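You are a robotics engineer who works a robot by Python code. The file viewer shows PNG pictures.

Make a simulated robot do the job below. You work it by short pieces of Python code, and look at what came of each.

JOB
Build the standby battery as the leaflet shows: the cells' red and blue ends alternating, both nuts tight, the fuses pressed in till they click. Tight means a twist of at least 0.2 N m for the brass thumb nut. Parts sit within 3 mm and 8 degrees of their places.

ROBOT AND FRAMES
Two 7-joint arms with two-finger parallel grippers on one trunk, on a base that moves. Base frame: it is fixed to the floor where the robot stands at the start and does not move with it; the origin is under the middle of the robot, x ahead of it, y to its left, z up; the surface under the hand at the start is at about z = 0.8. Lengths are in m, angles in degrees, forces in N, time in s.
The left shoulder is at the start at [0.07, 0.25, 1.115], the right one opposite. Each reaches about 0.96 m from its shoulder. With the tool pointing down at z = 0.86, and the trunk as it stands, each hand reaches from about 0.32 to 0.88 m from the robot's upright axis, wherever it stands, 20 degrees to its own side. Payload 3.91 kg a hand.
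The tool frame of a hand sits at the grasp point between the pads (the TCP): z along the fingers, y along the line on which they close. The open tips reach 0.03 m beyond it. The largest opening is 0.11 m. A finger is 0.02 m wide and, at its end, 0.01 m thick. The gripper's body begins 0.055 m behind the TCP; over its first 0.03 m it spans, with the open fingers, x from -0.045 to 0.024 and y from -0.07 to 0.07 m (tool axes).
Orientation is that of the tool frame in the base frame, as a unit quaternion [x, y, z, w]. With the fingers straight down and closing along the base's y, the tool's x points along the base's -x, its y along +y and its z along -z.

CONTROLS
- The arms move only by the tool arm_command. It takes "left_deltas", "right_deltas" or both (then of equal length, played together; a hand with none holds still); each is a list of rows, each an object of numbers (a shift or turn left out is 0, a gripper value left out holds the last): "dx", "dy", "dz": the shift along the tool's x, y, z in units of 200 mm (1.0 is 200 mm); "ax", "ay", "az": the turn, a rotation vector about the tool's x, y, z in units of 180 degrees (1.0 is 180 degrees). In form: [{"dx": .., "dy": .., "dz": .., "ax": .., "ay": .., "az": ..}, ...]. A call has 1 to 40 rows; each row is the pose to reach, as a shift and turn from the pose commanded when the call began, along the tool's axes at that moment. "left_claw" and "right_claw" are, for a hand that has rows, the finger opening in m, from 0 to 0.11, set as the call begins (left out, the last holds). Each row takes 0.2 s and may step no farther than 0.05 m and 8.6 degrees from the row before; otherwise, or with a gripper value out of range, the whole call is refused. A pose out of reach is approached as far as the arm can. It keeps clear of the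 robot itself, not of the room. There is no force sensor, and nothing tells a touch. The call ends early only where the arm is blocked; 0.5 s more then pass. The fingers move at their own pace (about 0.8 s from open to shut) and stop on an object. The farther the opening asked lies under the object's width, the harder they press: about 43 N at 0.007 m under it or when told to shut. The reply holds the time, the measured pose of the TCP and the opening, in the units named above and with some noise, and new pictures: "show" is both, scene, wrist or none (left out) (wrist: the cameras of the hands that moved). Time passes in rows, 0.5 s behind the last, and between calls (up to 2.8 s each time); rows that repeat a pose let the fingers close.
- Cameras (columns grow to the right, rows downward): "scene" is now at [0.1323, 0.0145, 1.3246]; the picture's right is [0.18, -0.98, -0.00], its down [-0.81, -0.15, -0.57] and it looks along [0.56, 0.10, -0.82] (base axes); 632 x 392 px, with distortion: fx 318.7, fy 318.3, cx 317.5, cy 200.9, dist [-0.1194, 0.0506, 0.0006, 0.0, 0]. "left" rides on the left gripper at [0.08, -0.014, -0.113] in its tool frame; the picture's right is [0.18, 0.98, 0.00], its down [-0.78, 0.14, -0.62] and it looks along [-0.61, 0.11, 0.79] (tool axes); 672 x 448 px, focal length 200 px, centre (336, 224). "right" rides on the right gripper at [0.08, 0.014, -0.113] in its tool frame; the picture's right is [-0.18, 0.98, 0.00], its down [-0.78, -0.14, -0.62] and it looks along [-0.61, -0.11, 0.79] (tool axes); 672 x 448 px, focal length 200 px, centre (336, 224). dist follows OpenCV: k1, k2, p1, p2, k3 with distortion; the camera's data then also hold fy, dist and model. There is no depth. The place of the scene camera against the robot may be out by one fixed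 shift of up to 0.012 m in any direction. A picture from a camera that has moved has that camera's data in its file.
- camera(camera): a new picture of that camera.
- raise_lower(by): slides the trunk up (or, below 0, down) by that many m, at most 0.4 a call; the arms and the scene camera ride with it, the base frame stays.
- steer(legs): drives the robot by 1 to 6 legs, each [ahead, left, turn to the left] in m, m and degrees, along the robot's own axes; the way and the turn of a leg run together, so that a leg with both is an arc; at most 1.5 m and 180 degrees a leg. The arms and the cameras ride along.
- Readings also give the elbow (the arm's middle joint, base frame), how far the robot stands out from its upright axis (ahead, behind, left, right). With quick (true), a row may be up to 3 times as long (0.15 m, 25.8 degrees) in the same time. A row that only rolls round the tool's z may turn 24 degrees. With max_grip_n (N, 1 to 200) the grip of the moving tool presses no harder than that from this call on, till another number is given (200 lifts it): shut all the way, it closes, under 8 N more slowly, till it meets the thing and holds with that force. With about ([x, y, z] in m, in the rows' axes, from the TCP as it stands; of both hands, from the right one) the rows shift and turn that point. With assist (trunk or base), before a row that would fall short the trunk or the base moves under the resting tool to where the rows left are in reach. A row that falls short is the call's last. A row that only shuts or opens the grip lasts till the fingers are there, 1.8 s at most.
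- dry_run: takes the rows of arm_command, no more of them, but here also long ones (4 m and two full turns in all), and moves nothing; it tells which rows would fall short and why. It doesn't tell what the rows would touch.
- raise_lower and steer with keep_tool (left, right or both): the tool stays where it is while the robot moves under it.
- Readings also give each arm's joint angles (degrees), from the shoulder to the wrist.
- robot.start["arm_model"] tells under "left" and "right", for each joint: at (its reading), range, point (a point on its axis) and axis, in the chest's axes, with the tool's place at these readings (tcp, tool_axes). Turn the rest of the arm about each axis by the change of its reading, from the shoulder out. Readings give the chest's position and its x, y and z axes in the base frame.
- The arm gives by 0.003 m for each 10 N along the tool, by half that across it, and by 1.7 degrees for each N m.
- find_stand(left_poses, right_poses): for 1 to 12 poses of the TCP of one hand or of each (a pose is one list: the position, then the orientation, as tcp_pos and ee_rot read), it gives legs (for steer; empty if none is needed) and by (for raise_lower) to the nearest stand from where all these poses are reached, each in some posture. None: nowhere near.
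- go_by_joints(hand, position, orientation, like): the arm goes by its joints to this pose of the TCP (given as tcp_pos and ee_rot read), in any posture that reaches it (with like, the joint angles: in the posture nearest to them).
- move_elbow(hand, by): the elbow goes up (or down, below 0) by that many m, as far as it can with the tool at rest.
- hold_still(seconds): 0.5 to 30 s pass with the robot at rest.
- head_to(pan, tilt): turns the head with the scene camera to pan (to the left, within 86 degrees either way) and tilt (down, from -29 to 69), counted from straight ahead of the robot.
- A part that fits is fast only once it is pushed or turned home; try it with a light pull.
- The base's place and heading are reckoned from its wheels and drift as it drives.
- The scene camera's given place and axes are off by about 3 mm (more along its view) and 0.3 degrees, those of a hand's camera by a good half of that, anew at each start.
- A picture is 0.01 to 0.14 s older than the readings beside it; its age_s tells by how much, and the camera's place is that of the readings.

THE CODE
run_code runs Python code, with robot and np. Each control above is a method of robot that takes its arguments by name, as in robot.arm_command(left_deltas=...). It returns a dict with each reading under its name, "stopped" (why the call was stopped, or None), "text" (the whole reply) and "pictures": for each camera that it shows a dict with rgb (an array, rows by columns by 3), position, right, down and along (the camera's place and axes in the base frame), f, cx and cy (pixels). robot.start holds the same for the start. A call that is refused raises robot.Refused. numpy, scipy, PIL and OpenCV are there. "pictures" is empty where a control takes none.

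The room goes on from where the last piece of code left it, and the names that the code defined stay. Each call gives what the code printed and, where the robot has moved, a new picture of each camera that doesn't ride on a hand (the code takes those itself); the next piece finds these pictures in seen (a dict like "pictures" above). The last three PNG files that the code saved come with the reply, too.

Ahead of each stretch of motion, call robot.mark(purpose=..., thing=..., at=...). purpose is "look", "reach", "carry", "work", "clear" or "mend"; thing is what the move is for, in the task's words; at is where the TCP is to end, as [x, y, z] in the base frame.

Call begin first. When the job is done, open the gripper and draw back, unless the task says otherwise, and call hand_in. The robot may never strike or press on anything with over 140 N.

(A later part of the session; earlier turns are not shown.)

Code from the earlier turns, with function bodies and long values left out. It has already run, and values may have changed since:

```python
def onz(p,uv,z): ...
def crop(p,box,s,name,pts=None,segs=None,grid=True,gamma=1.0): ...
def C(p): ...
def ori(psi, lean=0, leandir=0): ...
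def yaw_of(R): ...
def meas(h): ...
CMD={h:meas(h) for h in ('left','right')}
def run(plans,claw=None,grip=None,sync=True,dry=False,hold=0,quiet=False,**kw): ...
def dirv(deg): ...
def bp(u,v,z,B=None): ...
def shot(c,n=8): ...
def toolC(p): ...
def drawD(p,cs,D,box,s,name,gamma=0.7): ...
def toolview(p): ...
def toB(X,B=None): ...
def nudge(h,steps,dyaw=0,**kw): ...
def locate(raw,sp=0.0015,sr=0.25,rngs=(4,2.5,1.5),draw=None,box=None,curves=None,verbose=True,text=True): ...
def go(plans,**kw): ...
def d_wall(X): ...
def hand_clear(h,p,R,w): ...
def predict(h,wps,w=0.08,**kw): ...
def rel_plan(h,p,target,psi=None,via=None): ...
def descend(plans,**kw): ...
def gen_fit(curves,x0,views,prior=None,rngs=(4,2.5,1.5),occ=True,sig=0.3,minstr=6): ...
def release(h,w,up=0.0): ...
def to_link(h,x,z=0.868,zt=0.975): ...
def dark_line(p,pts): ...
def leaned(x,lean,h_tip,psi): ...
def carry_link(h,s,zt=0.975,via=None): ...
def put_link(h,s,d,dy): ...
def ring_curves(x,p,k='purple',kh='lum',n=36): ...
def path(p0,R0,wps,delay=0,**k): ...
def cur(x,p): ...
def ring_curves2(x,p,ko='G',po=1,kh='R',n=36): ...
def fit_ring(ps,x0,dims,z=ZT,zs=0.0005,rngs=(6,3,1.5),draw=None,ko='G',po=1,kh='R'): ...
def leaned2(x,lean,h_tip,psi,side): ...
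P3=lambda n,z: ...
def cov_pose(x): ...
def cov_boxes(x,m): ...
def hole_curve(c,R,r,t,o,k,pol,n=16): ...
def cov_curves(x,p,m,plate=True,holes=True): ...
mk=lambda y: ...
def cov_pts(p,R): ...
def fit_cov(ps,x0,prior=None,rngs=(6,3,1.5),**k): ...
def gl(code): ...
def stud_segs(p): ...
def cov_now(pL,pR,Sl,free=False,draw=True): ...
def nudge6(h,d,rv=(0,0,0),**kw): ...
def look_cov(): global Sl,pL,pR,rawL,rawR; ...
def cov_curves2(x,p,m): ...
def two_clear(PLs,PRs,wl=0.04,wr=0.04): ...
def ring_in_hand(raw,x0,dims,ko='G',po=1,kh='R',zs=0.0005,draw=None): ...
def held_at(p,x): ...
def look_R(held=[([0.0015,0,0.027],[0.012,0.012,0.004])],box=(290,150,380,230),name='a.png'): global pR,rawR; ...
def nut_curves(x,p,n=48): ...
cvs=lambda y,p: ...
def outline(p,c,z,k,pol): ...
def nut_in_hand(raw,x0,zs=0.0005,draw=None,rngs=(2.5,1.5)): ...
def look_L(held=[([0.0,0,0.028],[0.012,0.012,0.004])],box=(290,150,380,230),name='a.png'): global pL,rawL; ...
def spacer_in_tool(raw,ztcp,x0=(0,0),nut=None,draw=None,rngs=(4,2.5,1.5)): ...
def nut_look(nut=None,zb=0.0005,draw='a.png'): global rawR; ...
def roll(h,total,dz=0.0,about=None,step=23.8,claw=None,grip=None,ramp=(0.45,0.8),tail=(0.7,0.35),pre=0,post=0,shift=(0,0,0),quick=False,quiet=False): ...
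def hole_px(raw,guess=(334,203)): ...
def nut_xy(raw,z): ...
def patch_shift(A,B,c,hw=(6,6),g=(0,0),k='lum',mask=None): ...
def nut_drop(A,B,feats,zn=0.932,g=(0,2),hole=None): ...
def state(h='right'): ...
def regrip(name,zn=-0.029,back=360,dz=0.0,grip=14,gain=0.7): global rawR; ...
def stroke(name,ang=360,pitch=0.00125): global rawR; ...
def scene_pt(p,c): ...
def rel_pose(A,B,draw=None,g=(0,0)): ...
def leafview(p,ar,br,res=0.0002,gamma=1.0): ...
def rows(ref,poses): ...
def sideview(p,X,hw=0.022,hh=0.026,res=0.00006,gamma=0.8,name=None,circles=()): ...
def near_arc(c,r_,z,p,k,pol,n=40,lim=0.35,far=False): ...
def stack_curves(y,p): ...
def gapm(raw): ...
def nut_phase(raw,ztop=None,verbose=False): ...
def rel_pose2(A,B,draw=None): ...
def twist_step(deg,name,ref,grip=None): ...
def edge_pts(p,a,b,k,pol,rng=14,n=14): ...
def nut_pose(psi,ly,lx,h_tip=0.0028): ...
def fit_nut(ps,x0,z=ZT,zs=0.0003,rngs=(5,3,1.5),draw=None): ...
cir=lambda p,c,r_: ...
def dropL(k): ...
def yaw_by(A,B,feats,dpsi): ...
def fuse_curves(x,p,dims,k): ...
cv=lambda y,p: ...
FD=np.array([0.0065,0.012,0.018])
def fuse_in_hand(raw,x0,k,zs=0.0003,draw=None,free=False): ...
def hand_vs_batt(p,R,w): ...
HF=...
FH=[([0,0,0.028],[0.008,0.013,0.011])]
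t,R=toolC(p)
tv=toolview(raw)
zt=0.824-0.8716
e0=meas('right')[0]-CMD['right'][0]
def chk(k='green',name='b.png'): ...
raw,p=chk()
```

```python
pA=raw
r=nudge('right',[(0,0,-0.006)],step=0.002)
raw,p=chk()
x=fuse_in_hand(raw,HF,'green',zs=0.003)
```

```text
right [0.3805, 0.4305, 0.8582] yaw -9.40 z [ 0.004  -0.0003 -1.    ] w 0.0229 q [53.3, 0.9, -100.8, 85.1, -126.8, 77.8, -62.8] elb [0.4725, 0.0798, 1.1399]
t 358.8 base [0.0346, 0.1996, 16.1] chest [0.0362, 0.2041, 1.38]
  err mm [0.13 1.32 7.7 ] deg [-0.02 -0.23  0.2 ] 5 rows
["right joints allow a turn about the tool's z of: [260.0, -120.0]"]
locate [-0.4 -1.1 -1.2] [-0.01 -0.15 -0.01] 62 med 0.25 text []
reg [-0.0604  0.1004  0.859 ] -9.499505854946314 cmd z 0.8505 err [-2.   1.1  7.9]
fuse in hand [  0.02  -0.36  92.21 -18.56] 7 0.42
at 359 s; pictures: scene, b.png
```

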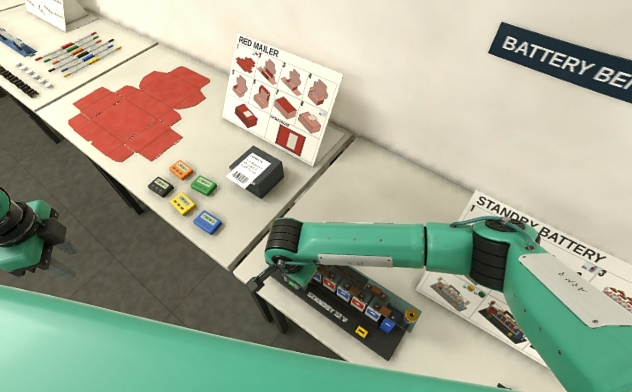

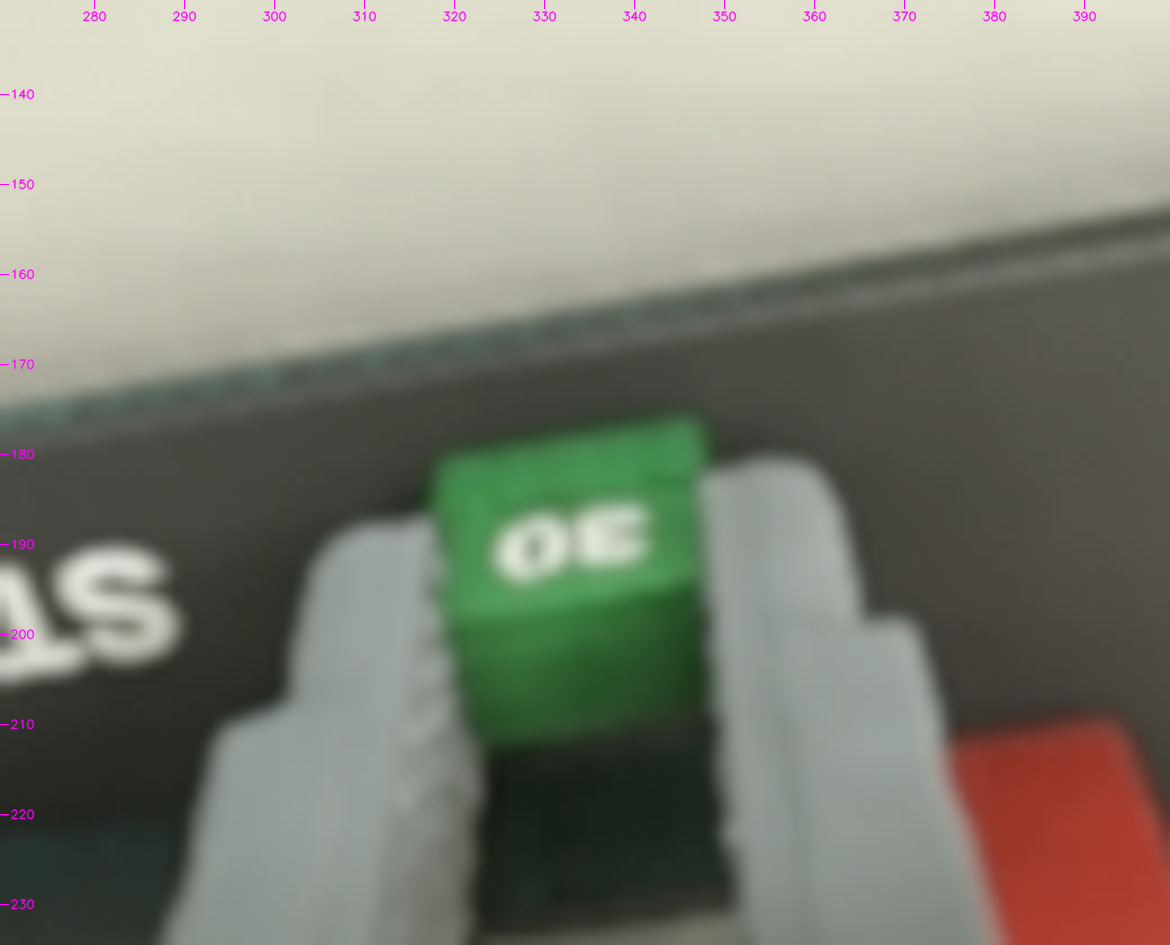

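```python
pB=raw
r=nudge('right',[(0,0,-0.004)],step=0.002)
raw,p=chk()
for c in [(285,197),(384,215),(333,190),(300,170)]:
    print(c,patch_shift(pA,pB,c),patch_shift(pB,raw,c))
```

```text
right [0.3805, 0.4305, 0.8581] yaw -9.40 z [ 0.004  -0.0003 -1.    ] w 0.0229 q [53.3, 0.8, -100.8, 84.9, -126.7, 77.8, -62.9] elb [0.4725, 0.0798, 1.1399]
t 359.7 base [0.0346, 0.1996, 16.1] chest [0.035, 0.2036, 1.3802]
  err mm [ 0.13  1.32 11.6 ] deg [-0.02 -0.23  0.2 ] 4 rows
["right joints allow a turn about the tool's z of: [260.0, -120.0]"]
locate [-0.4 -1.1 -1.3] [-0.   -0.2  -0.06] 68 med 0.24 text []
reg [-0.0602  0.1005  0.8588] -9.520074461309067 cmd z 0.8465 err [-2.   1.1 11.8]
(285, 197) (array([-0.8476,  2.1344]), 0.040365768848709585) (array([-0.0657,  0.0204]), 0.013504012676048196)
(384, 215) (array([0.4723, 2.267 ]), 0.3112181393801527) (array([0.0335, 0.1192]), 0.04706489497792169)
(333, 190) (array([-0.0071, -0.0311]), 0.11314890072511465) (array([0.0005, 0.0079]), 0.01203385780295611)
(300, 170) (array([-1.8399,  1.9087]), 0.10191685900028417) (array([0.0112, 0.0094]), 0.012698104554267347)
at 360 s; pictures: scene, b.png
```

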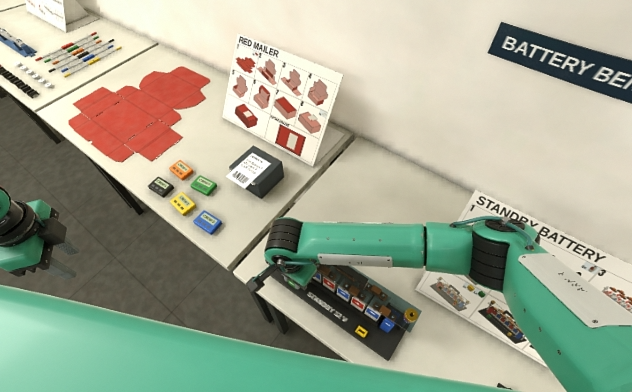

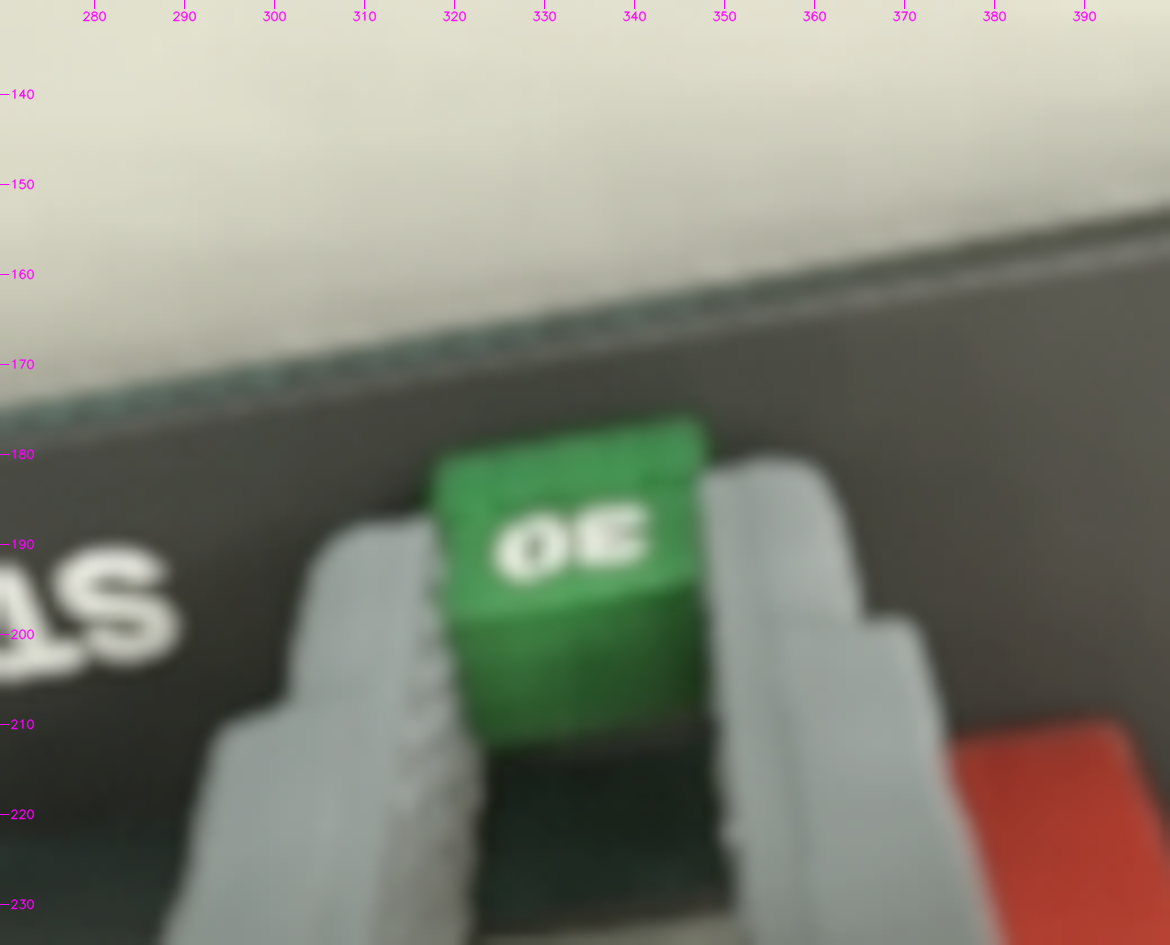

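```python
pC=raw
r=nudge('right',[(0,0,0.0118+0.0021)],step=0.004)
raw,p=chk()
for c in [(285,199),(384,217),(333,190),(300,172),(333,179)]:
    print(c,patch_shift(pC,raw,c))
```

```text
right [0.3806, 0.4305, 0.8582] yaw -9.40 z [ 0.002  -0.0002 -1.    ] w 0.0229 q [53.4, 1.2, -100.9, 85.7, -126.8, 77.8, -62.4] elb [0.4732, 0.0806, 1.1392]
t 360.8 base [0.0346, 0.1997, 16.1] chest [0.0384, 0.2052, 1.3806]
  err mm [ 0.23  1.32 -2.2 ] deg [-0.01 -0.11  0.2 ] 5 rows
["right joints allow a turn about the tool's z of: [260.0, -120.0]"]
locate [-0.4 -0.8 -1.3] [-0.09 -0.21 -0.05] 68 med 0.23 text []
reg [-0.0601  0.1005  0.8589] -9.551690780512049 cmd z 0.8604 err [-1.9  1.1 -2. ]
(285, 199) (array([ 0.0724, -0.0273]), 0.015172127008242805)
(384, 217) (array([0.0518, 0.035 ]), 0.05946690443505068)
(333, 190) (array([ 0.0128, -0.0063]), 0.019165758484962395)
(300, 172) (array([-0.0237,  0.0252]), 0.022071625414458253)
(333, 179) (array([-0.0919,  0.0296]), 0.03726134536566165)
at 361 s; pictures: scene, b.png
```

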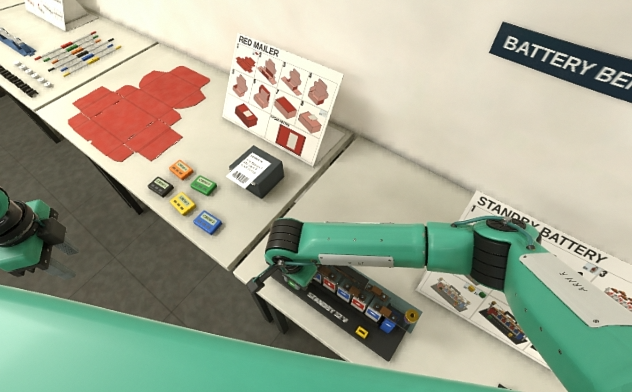

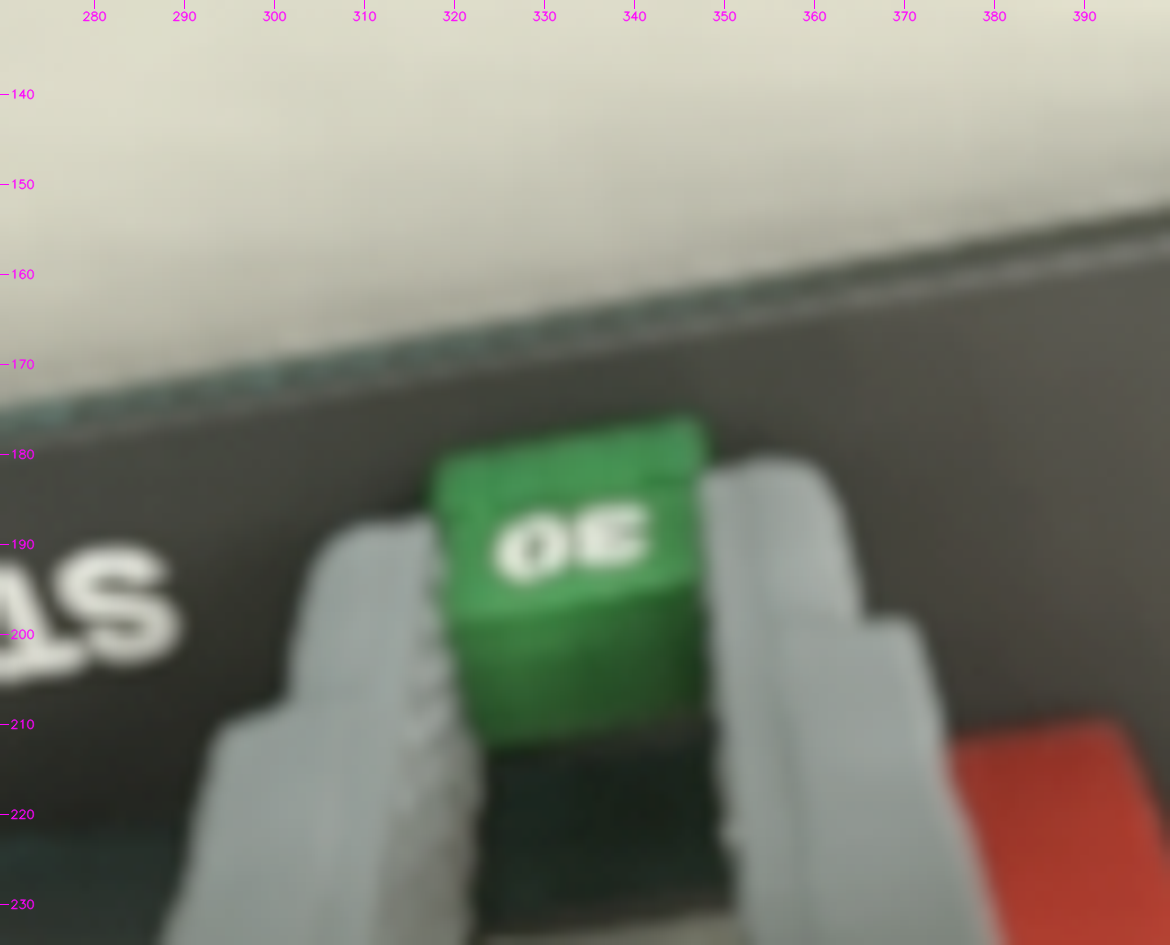

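```python
Rf=ori(-8.8)
wps=[(bp(-0.062,0.1003,0.885),None),(bp(-0.085,0.06,0.917),Rf),(bp(-0.085,-0.15,0.917),Rf),(np.array([0.352,-0.150,0.905]),Rf),(np.array([0.3535,-0.1895,0.876]),Rf)]
for p_,R_ in path(*meas('right'),wps,step=0.04): print(np.round(p_,3),hand_vs_batt(p_,R_,0.04),hand_clear('right',p_,R_,0.04))
predict('right',wps,0.04,step=0.04)
```

```text
[0.38  0.429 0.879] [ 24.  22.  29.  25. 199.] (281, 516)
[0.363 0.407 0.904] [ 37.  35.  28.  52. 180.] (279, 529)
[0.349 0.375 0.917] [ 46.  44.  42.  84. 153.] (265, 537)
[0.342 0.337 0.917] [ 47.  45.  43. 113. 119.] (243, 538)
[0.336 0.3   0.917] [ 47.  45.  43. 147.  89.] (225, 538)
[0.329 0.262 0.917] [ 47.  45.  43. 182.  67.] (212, 538)
[0.323 0.225 0.917] [ 47.  45.  57. 218.  59.] (206, 538)
[0.319 0.187 0.917] [ 44.  43.  67. 254.  51.] (203, 535)
[0.32  0.149 0.916] [ 37.  35.  89. 289.  47.] (196, 528)
[0.324 0.111 0.914] [ 27.  42. 117. 324.  42.] (187, 517)
[0.328 0.073 0.913] [ 44.  71. 150. 359.  46.] (179, 507)
[0.332 0.035 0.912] [ 77. 106. 185. 395.  68.] (170, 497)
[ 0.336 -0.002  0.91 ] [107. 136. 221. 432. 100.] (161, 487)
[ 0.34  -0.04   0.909] [140. 169. 257. 468. 135.] (153, 476)
[ 0.344 -0.078  0.908] [174. 203. 294. 504. 170.] (144, 466)
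[ 0.348 -0.116  0.906] [208. 238. 330. 541. 206.] (136, 456)
[ 0.352 -0.153  0.9  ] [242. 272. 366. 577. 242.] (125, 446)
[ 0.353 -0.179  0.884] [265. 294. 392. 602. 266.] (113, 441)
[ 0.354 -0.19   0.876] [275. 304. 402. 612. 276.] (108, 438)
[0.38  0.429 0.879] [  55.    1. -100.   88. -126.   80.  -62.] 0 [0.48 0.08 1.15] arm 129 hand (281, 516)
[0.363 0.407 0.904] [  56.    4. -100.   96. -126.   83.  -58.] 0 [0.49 0.06 1.15] arm 122 hand (279, 529)
[0.349 0.375 0.917] [  56.    8. -101.  103. -127.   84.  -55.] 0 [0.5  0.04 1.15] arm 114 hand (265, 537)
[0.342 0.337 0.917] [  55.   13. -102.  109. -128.   85.  -53.] 0 [0.5  0.01 1.15] arm 107 hand (243, 538)
[0.336 0.3   0.917] [  55.   17. -103.  115. -130.   84.  -52.] 0 [ 0.5  -0.03  1.16] arm 103 hand (225, 538)
[0.329 0.262 0.917] [  55.   22. -105.  120. -133.   84.  -51.] 0 [ 0.5  -0.06  1.16] arm 102 hand (212, 538)
[0.323 0.225 0.917] [  54.   27. -107.  124. -135.   83.  -51.] 0 [ 0.5  -0.1   1.16] arm 103 hand (206, 538)
[0.319 0.187 0.917] [  54.   33. -109.  128. -138.   82.  -51.] 0 [ 0.49 -0.13  1.17] arm 109 hand (203, 535)
[0.32  0.149 0.916] [  54.   39. -111.  131. -141.   80.  -53.] 0 [ 0.48 -0.17  1.19] arm 120 hand (196, 528)
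[0.324 0.111 0.914] [  54.   45. -113.  133. -143.   77.  -55.] 0 [ 0.47 -0.21  1.2 ] arm 138 hand (187, 517)
[0.328 0.073 0.913] [  55.   52. -115.  135. -145.   73.  -58.] 0 [ 0.45 -0.25  1.22] arm 161 hand (179, 507)
[0.332 0.035 0.912] [  55.   59. -117.  136. -147.   69.  -62.] 0 [ 0.43 -0.29  1.25] arm 190 hand (170, 497)
[ 0.336 -0.002  0.91 ] [  56.   66. -119.  136. -148.   65.  -67.] 0 [ 0.41 -0.32  1.27] arm 225 hand (161, 487)
[ 0.34  -0.04   0.909] [  56.   73. -120.  135. -149.   60.  -73.] 0 [ 0.38 -0.35  1.3 ] arm 221 hand (153, 476)
[ 0.344 -0.078  0.908] [  57.   79. -121.  134. -148.   55.  -79.] 0 [ 0.35 -0.37  1.32] arm 213 hand (144, 466)
[ 0.348 -0.116  0.906] [  57.   85. -122.  132. -146.   50.  -86.] 0 [ 0.32 -0.39  1.35] arm 204 hand (136, 456)
[ 0.352 -0.153  0.9  ] [  57.   89. -122.  129. -144.   45.  -92.] 0 [ 0.29 -0.4   1.36] arm 194 hand (125, 446)
[ 0.353 -0.179  0.884] [  56.   90. -123.  125. -143.   41.  -95.] 0 [ 0.29 -0.4   1.36] arm 182 hand (113, 441)
[ 0.354 -0.19   0.876] [  55.   90. -123.  123. -143.   39.  -95.] 0 [ 0.29 -0.4   1.36] arm 176 hand (108, 438)
at 361 s; pictures: none, as the robot has not moved
```

```python
robot.mark(purpose='clear',thing='green fuse',at=[float(v) for v in bp(-0.062,0.1003,0.885)])
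r=release('right',0.04)
print(r['right_width'])
wps=[(bp(-0.062,0.1003,0.885),None),(bp(-0.085,0.06,0.917),Rf),(bp(-0.085,-0.18,0.917),Rf),(np.array([0.352,-0.150,0.905]),Rf),(np.array([0.3535,-0.1895,0.876]),Rf)]
robot.mark(purpose='reach',thing='yellow fuse',at=[0.3535,-0.1895,0.847])
r=go({'right':wps},step=0.04)
raw=shot('right',12);p=C(raw)
crop(p,(250,110,420,250),7,'b.png',gamma=0.8)
s=shot('scene',8);crop(s,(260,250,430,370),7,'a.png',gamma=0.7)
```

```text
["right joints allow a turn about the tool's z of: [260.0, -120.0]"]
0.0398
right [0.3521, -0.1893, 0.8763] yaw -8.95 z [-0.0057  0.0045 -1.    ] w 0.0398 q [51.8, 89.8, -120.0, 123.2, -143.5, 39.0, -94.8] elb [0.2866, -0.4007, 1.3637]
t 367.3 base [0.0346, 0.1996, 16.1] chest [0.0371, 0.2016, 1.3833]
  err mm [-1.4  0.2  0.3] deg [ 0.25  0.33 -0.15] 19 rows
["right joints allow a turn about the tool's z of: [260.0, -70.0]"]
at 367 s; pictures: scene, b.png, a.png
```

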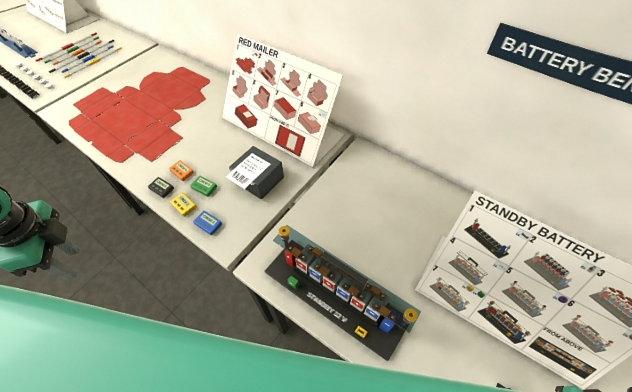

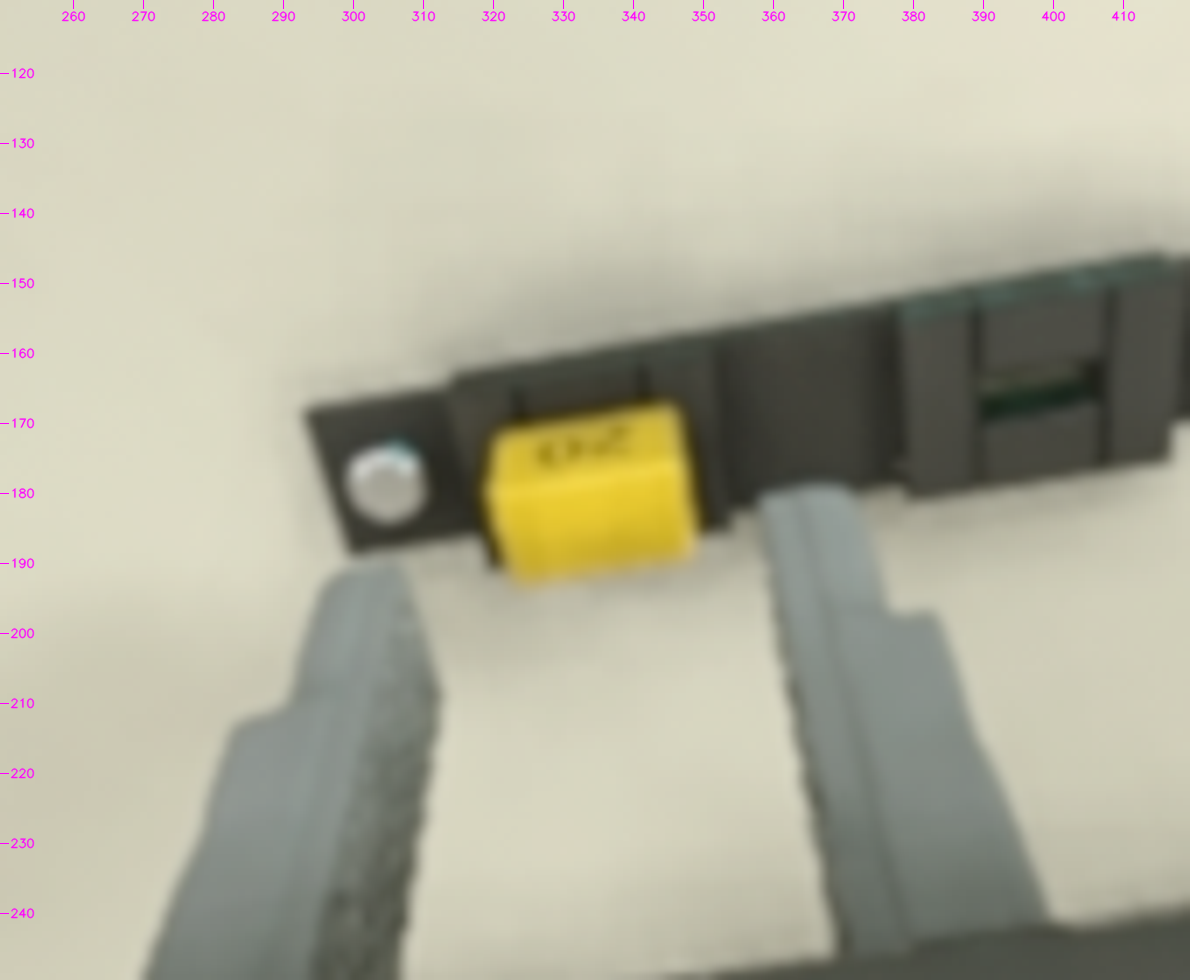

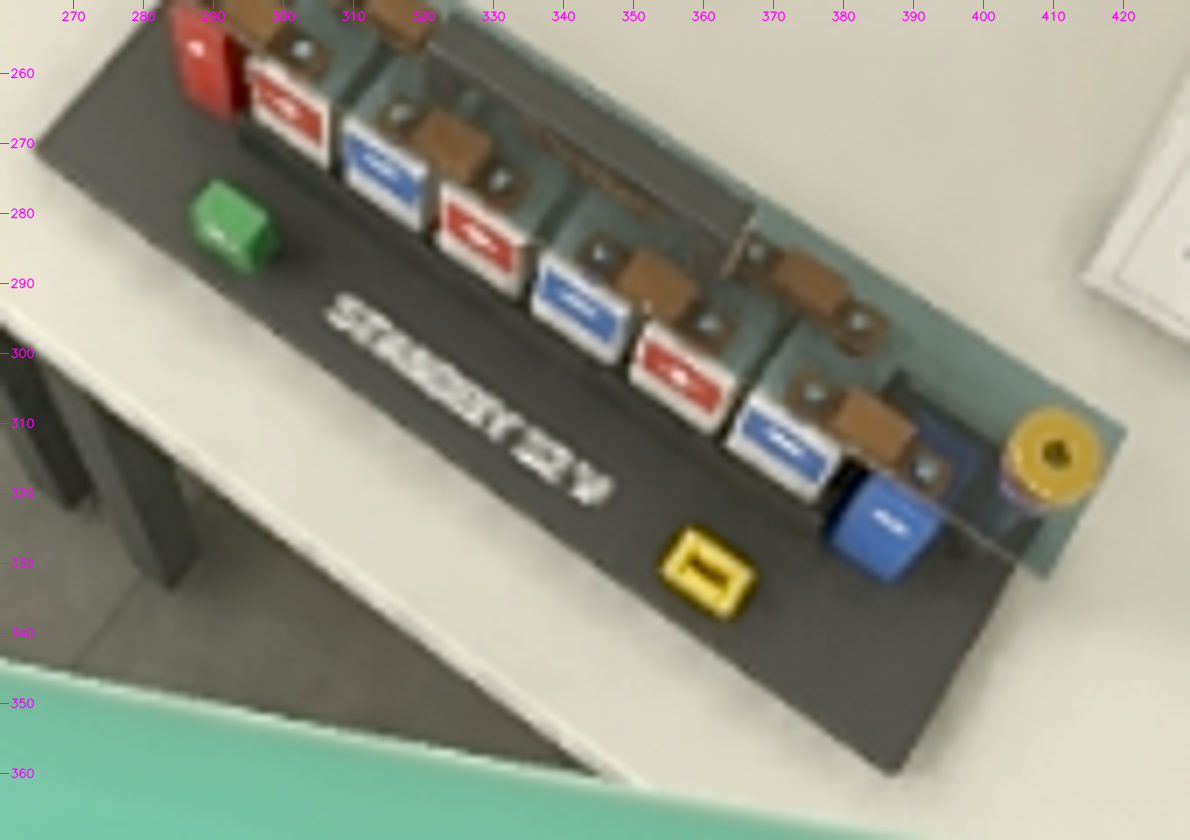

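```python
t,R=toolC(p);print('tool',t,yaw_of(R))
x0=np.array([0.3535,-0.189,-8.8,0.8275])
pp=p|{'gb':[]} 
y,info=gen_fit(lambda x,q:fuse_curves(x,q,FD,'yellow'),x0,[p],prior=lambda x:(x-x0)/[4e-3,4e-3,3,0.001],rngs=(5,3,1.5),minstr=3)
print(y,info['n'],info['med'])
drawD(p,fuse_curves(y,p,FD,'yellow'),info['Ds'][0],(295,150,375,210),12,'c.png',gamma=.8)
d=y[:2]-t[:2];print('du,dv',d@dirv(-8.8)[:2],d@dirv(81.2)[:2],'dz',y[3]-t[2])
```

```text
tool [ 0.3536 -0.1878  0.8767] -8.891556268323589
[ 0.3515 -0.1872 -8.9057  0.8309] 34 0.11
du,dv -0.0021244257615241195 0.00035539913643416367 dz -0.04575113253715335
at 367 s; pictures: c.png
```

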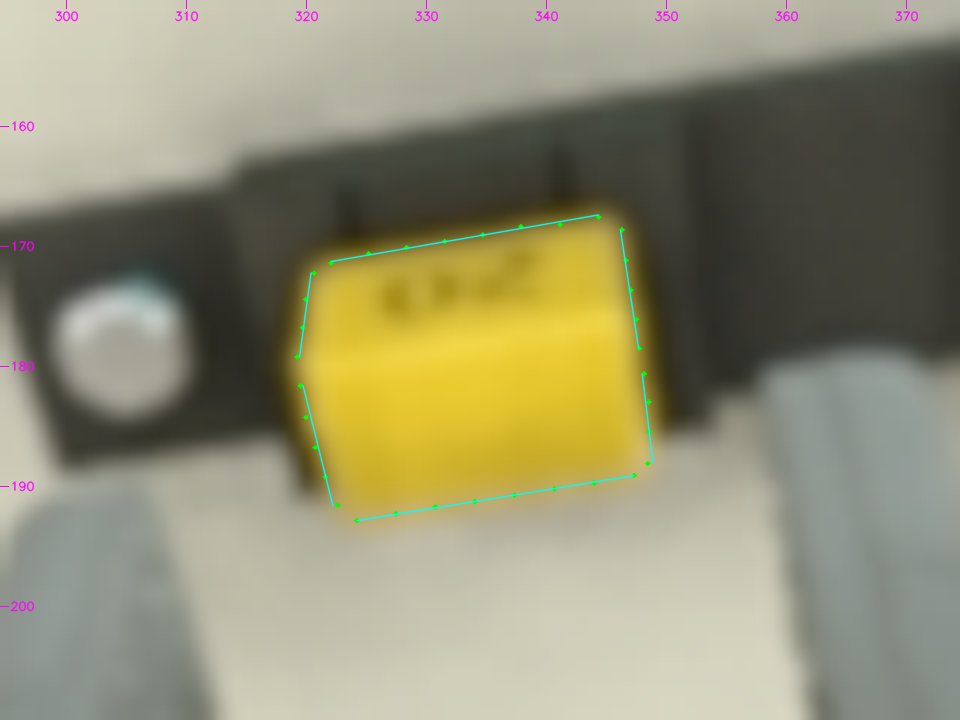

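```python
tg=t+dirv(-8.8)*(-0.0013)+dirv(81.2)*0.0004;tg[2]=0.8475
robot.mark(purpose='reach',thing='yellow fuse',at=[float(v) for v in tg])
r=descend({'right':rel_plan('right',p,tg,None,0.5)},step=0.012)
raw=shot('right',8)
crop(raw,(280,140,390,240),9,'a.png',gamma=0.8)
r=run({'right':[]},claw={'right':0.015},sync=False)
raw=shot('right',10)
crop(raw,(280,140,390,240),9,'b.png',gamma=0.8)
HY=fuse_in_hand(raw,HF,'yellow',zs=0.001,draw='c.png')
```

```text
right [0.3491, -0.1887, 0.8464] yaw -8.95 z [-0.0057  0.0045 -1.    ] w 0.0398 q [49.2, 85.5, -120.8, 119.2, -147.6, 36.6, -89.6] elb [0.3066, -0.3941, 1.342]
t 368.5 base [0.0346, 0.1996, 16.1] chest [0.0372, 0.2016, 1.3833]
  err mm [-3.18  0.21 -0.42] deg [ 0.25  0.33 -0.15] 4 rows
["right joints allow a turn about the tool's z of: [260.0, -80.0]"]
right [0.3497, -0.1885, 0.8478] yaw -8.95 z [-0.0057  0.0045 -1.    ] w 0.0228 q [49.2, 85.5, -120.8, 119.2, -147.6, 36.6, -89.6] elb [0.3066, -0.3941, 1.342]
t 369.3 base [0.0346, 0.1997, 16.1] chest [0.037, 0.2019, 1.3833]
  err mm [-2.58  0.41  0.98] deg [ 0.25  0.33 -0.15] 1 rows
["right joints allow a turn about the tool's z of: [260.0, -80.0]"]
fuse in hand [  0.61  -2.48  89.41 -19.54] 23 0.09
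at 369 s; pictures: scene, a.png, b.png, c.png
```

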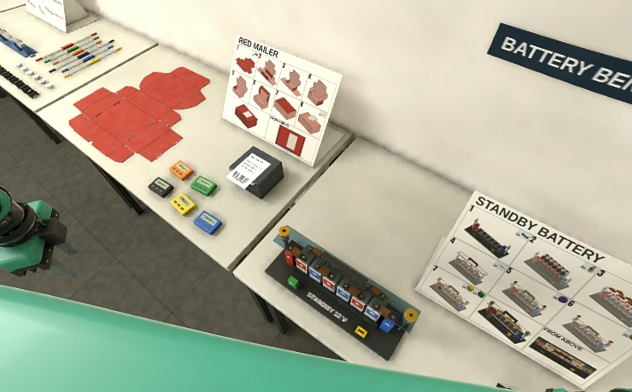

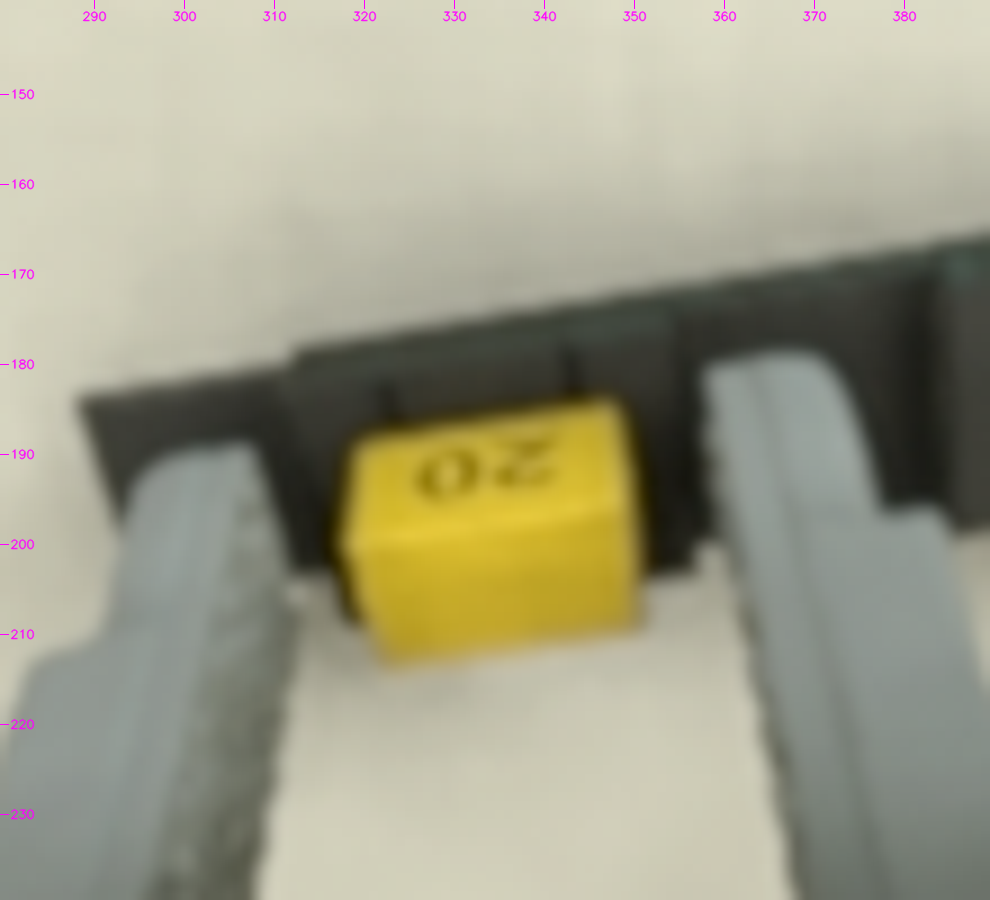

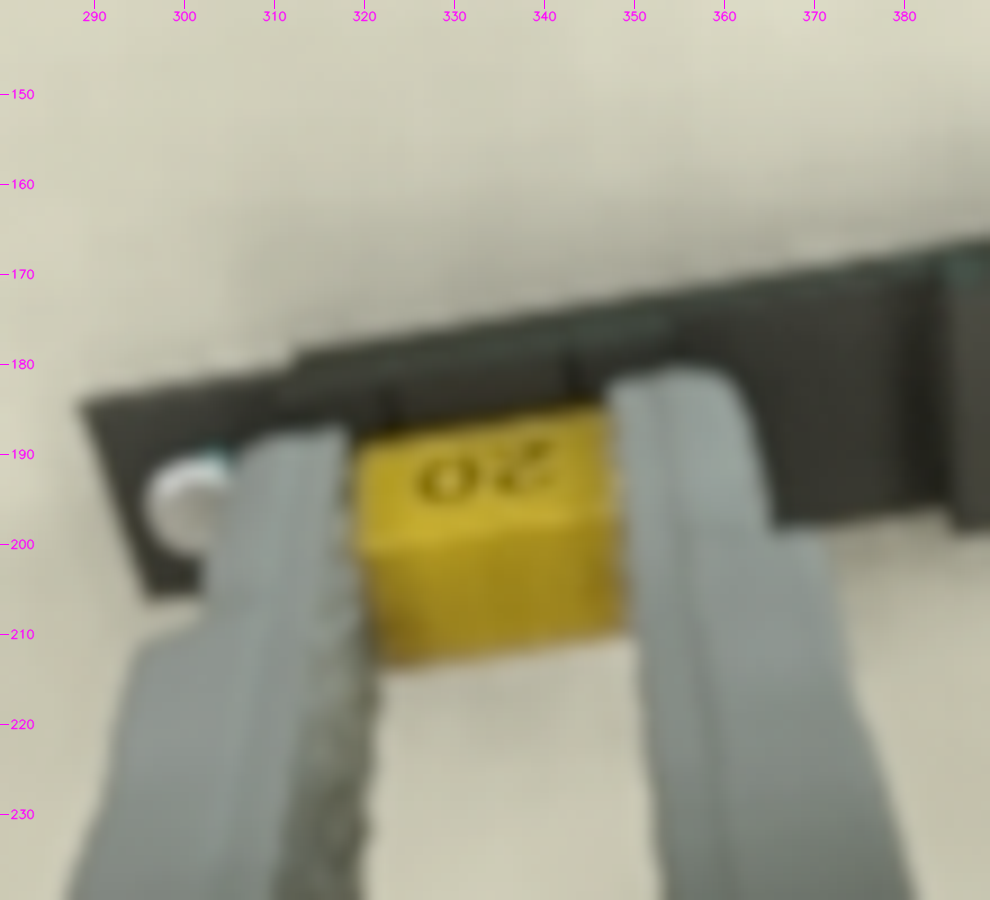

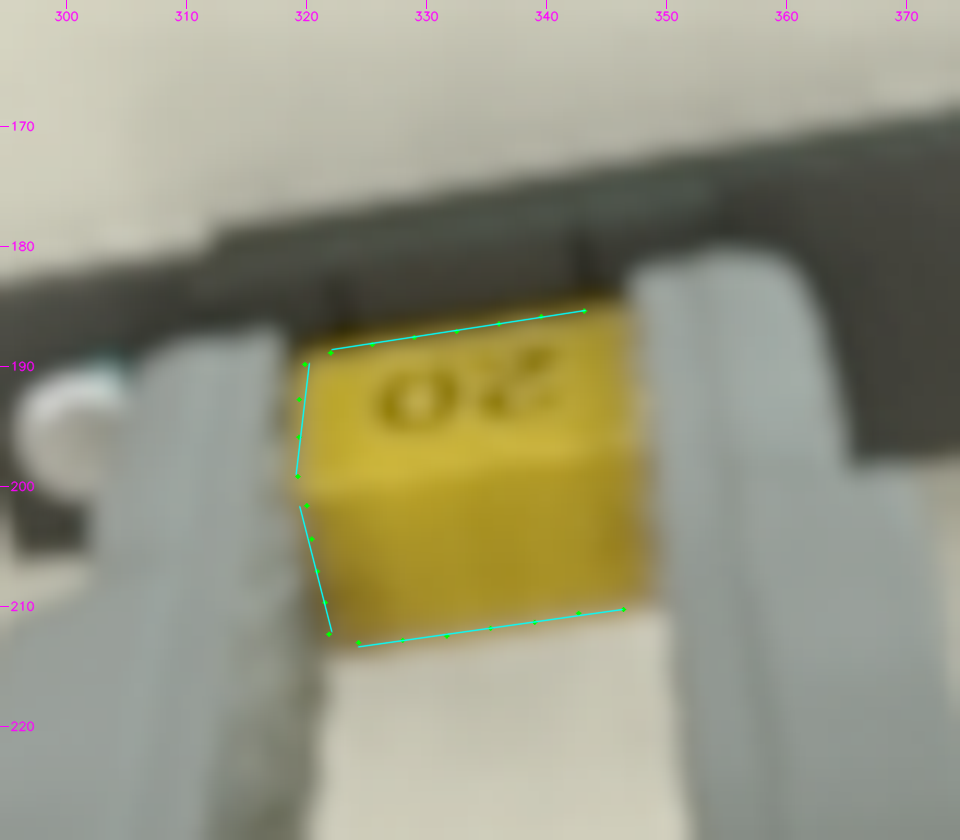

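```python
c0=CMD['right'][0].copy();Rb=ori(-9.6)
wps=[(c0+[0,0,0.018],None),(c0+[0,0.002,0.045],None),(np.array([0.345,-0.12,0.917]),Rb),(bp(-0.088,-0.19,0.917),Rb),(bp(-0.072,-0.108,0.905),Rb),(bp(-0.0625,-0.1005,0.883),Rb)]
cl=np.array([hand_vs_batt(p_,R_,0.023) for p_,R_ in path(*CMD['right'],wps,step=0.01)]);print(cl.min(0))
assert cl.min()>15
robot.mark(purpose='carry',thing='yellow fuse',at=[float(v) for v in bp(-0.062,-0.1,0.861)])
r=go({'right':wps},sync=False,step=0.035)
raw=shot('right',12); raw['held']=FH
p=locate(raw,text=False,draw='a.png',box=(200,60,470,260))
t,R=toolC(p);print(toB(t),yaw_of(R), R.as_matrix()[:,2])
crop(p,(270,130,400,235),9,'b.png',gamma=0.8)
HY=fuse_in_hand(raw,HY,'yellow',draw='c.png')
```

```text
[ 24.  22.  29. 200.  25.]
right [0.3461, 0.2298, 0.8824] yaw -9.98 z [-0.0038  0.0023 -1.    ] w 0.0228 q [50.7, 27.9, -104.6, 117.8, -136.6, 80.3, -55.3] elb [0.4842, -0.1073, 1.146]
t 373.4 base [0.0346, 0.1997, 16.1] chest [0.0374, 0.2041, 1.382]
  err mm [-0.85 -1.28 -0.6 ] deg [ 0.13  0.22 -0.38] 16 rows
["right joints allow a turn about the tool's z of: [260.0, -150.0]"]
locate [ 0.7 -1.2  0.1] [-0.2  -0.25  0.18] 48 med 0.24 text []
[-0.0609 -0.1012  0.8838] -9.855983574521387 [-0.0018 -0.0037 -1.    ]
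fuse in hand [  0.53  -3.3   89.85 -19.4 ] 18 0.22
at 373 s; pictures: scene, a.png, b.png, c.png
```

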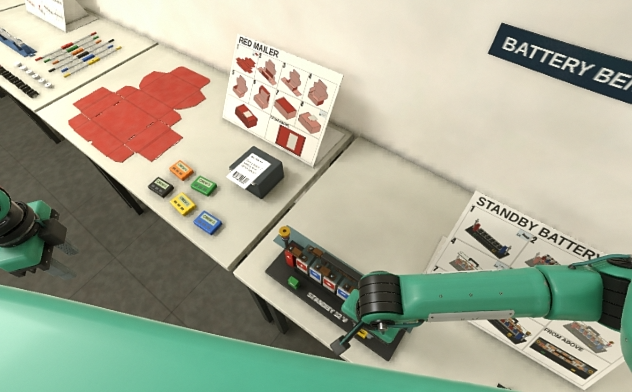

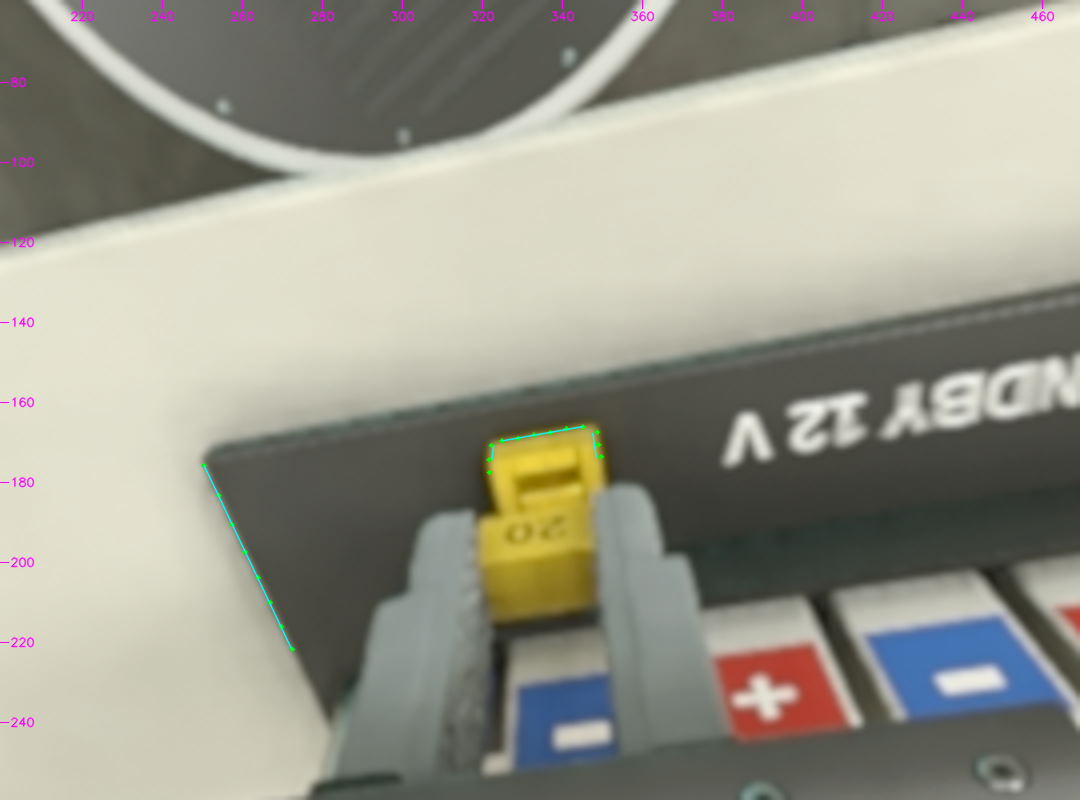

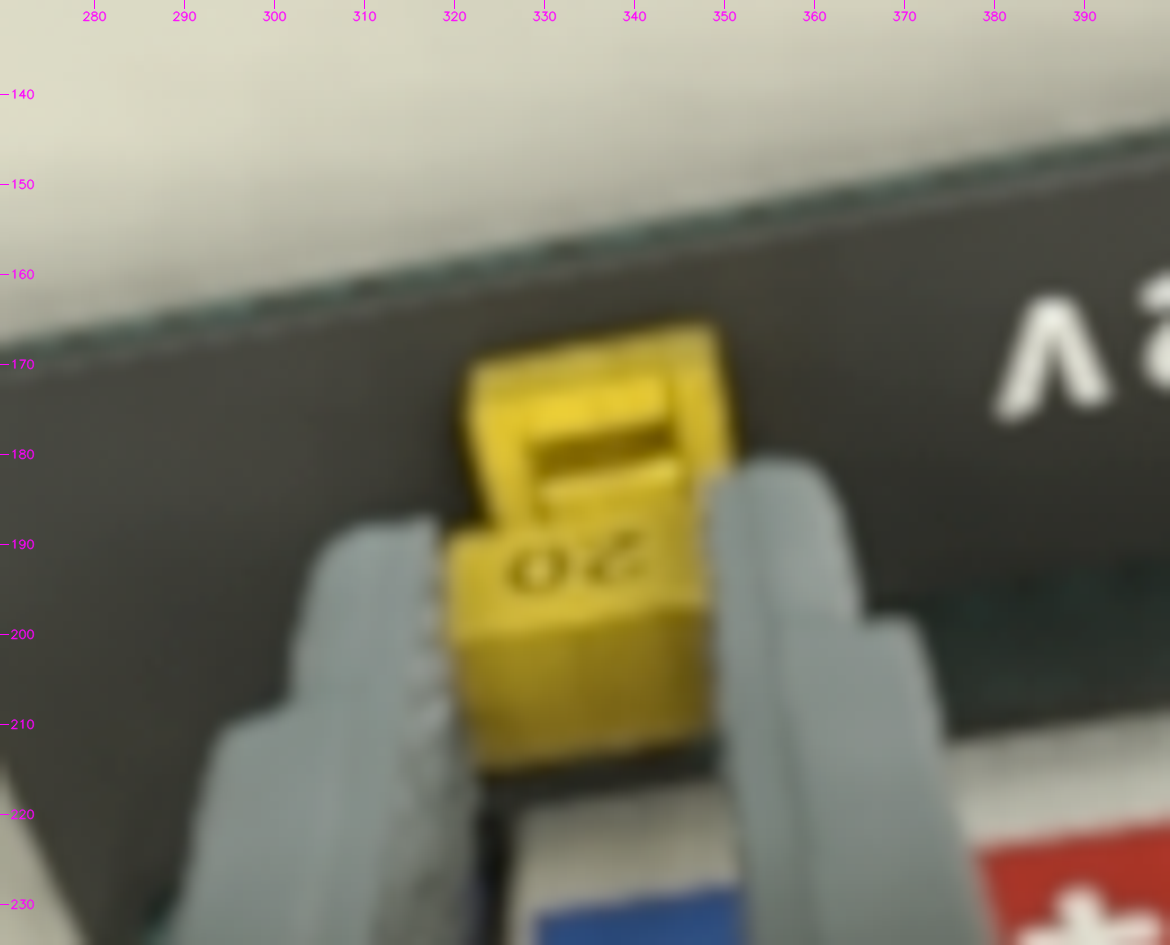

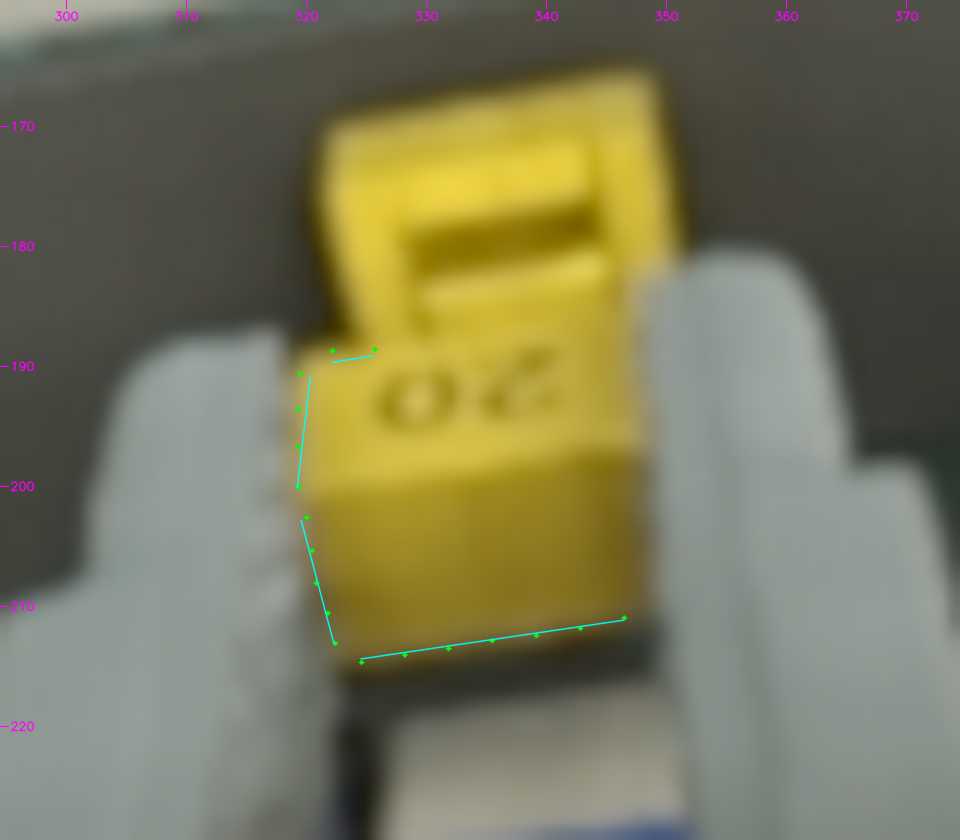

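```python
r=nudge('right',[(-0.0008,0.0019,-0.006),(-0.0008,0.0019,-0.0115)],dyaw=0.3,step=0.006)
e0=meas('right')[0]-CMD['right'][0]
raw,p=chk()
```

```text
right [0.3451, 0.2323, 0.872] yaw -9.52 z [-0.0083 -0.0033 -1.    ] w 0.0228 q [50.1, 27.3, -105.1, 116.1, -137.2, 79.3, -56.1] elb [0.4825, -0.1057, 1.148]
t 374.5 base [0.0346, 0.1996, 16.1] chest [0.0373, 0.2042, 1.382]
  err mm [-1.38 -0.79  0.5 ] deg [-0.19  0.48 -0.22] 4 rows
["right joints allow a turn about the tool's z of: [260.0, -150.0]"]
locate [ 1.7 -0.7  0.3] [-0.16 -0.16  0.12] 41 med 0.15 text []
reg [-0.0623 -0.0996  0.8728] -9.396980442469566 cmd z 0.8715 err [0. 0. 0.]
at 375 s; pictures: scene, b.png
```

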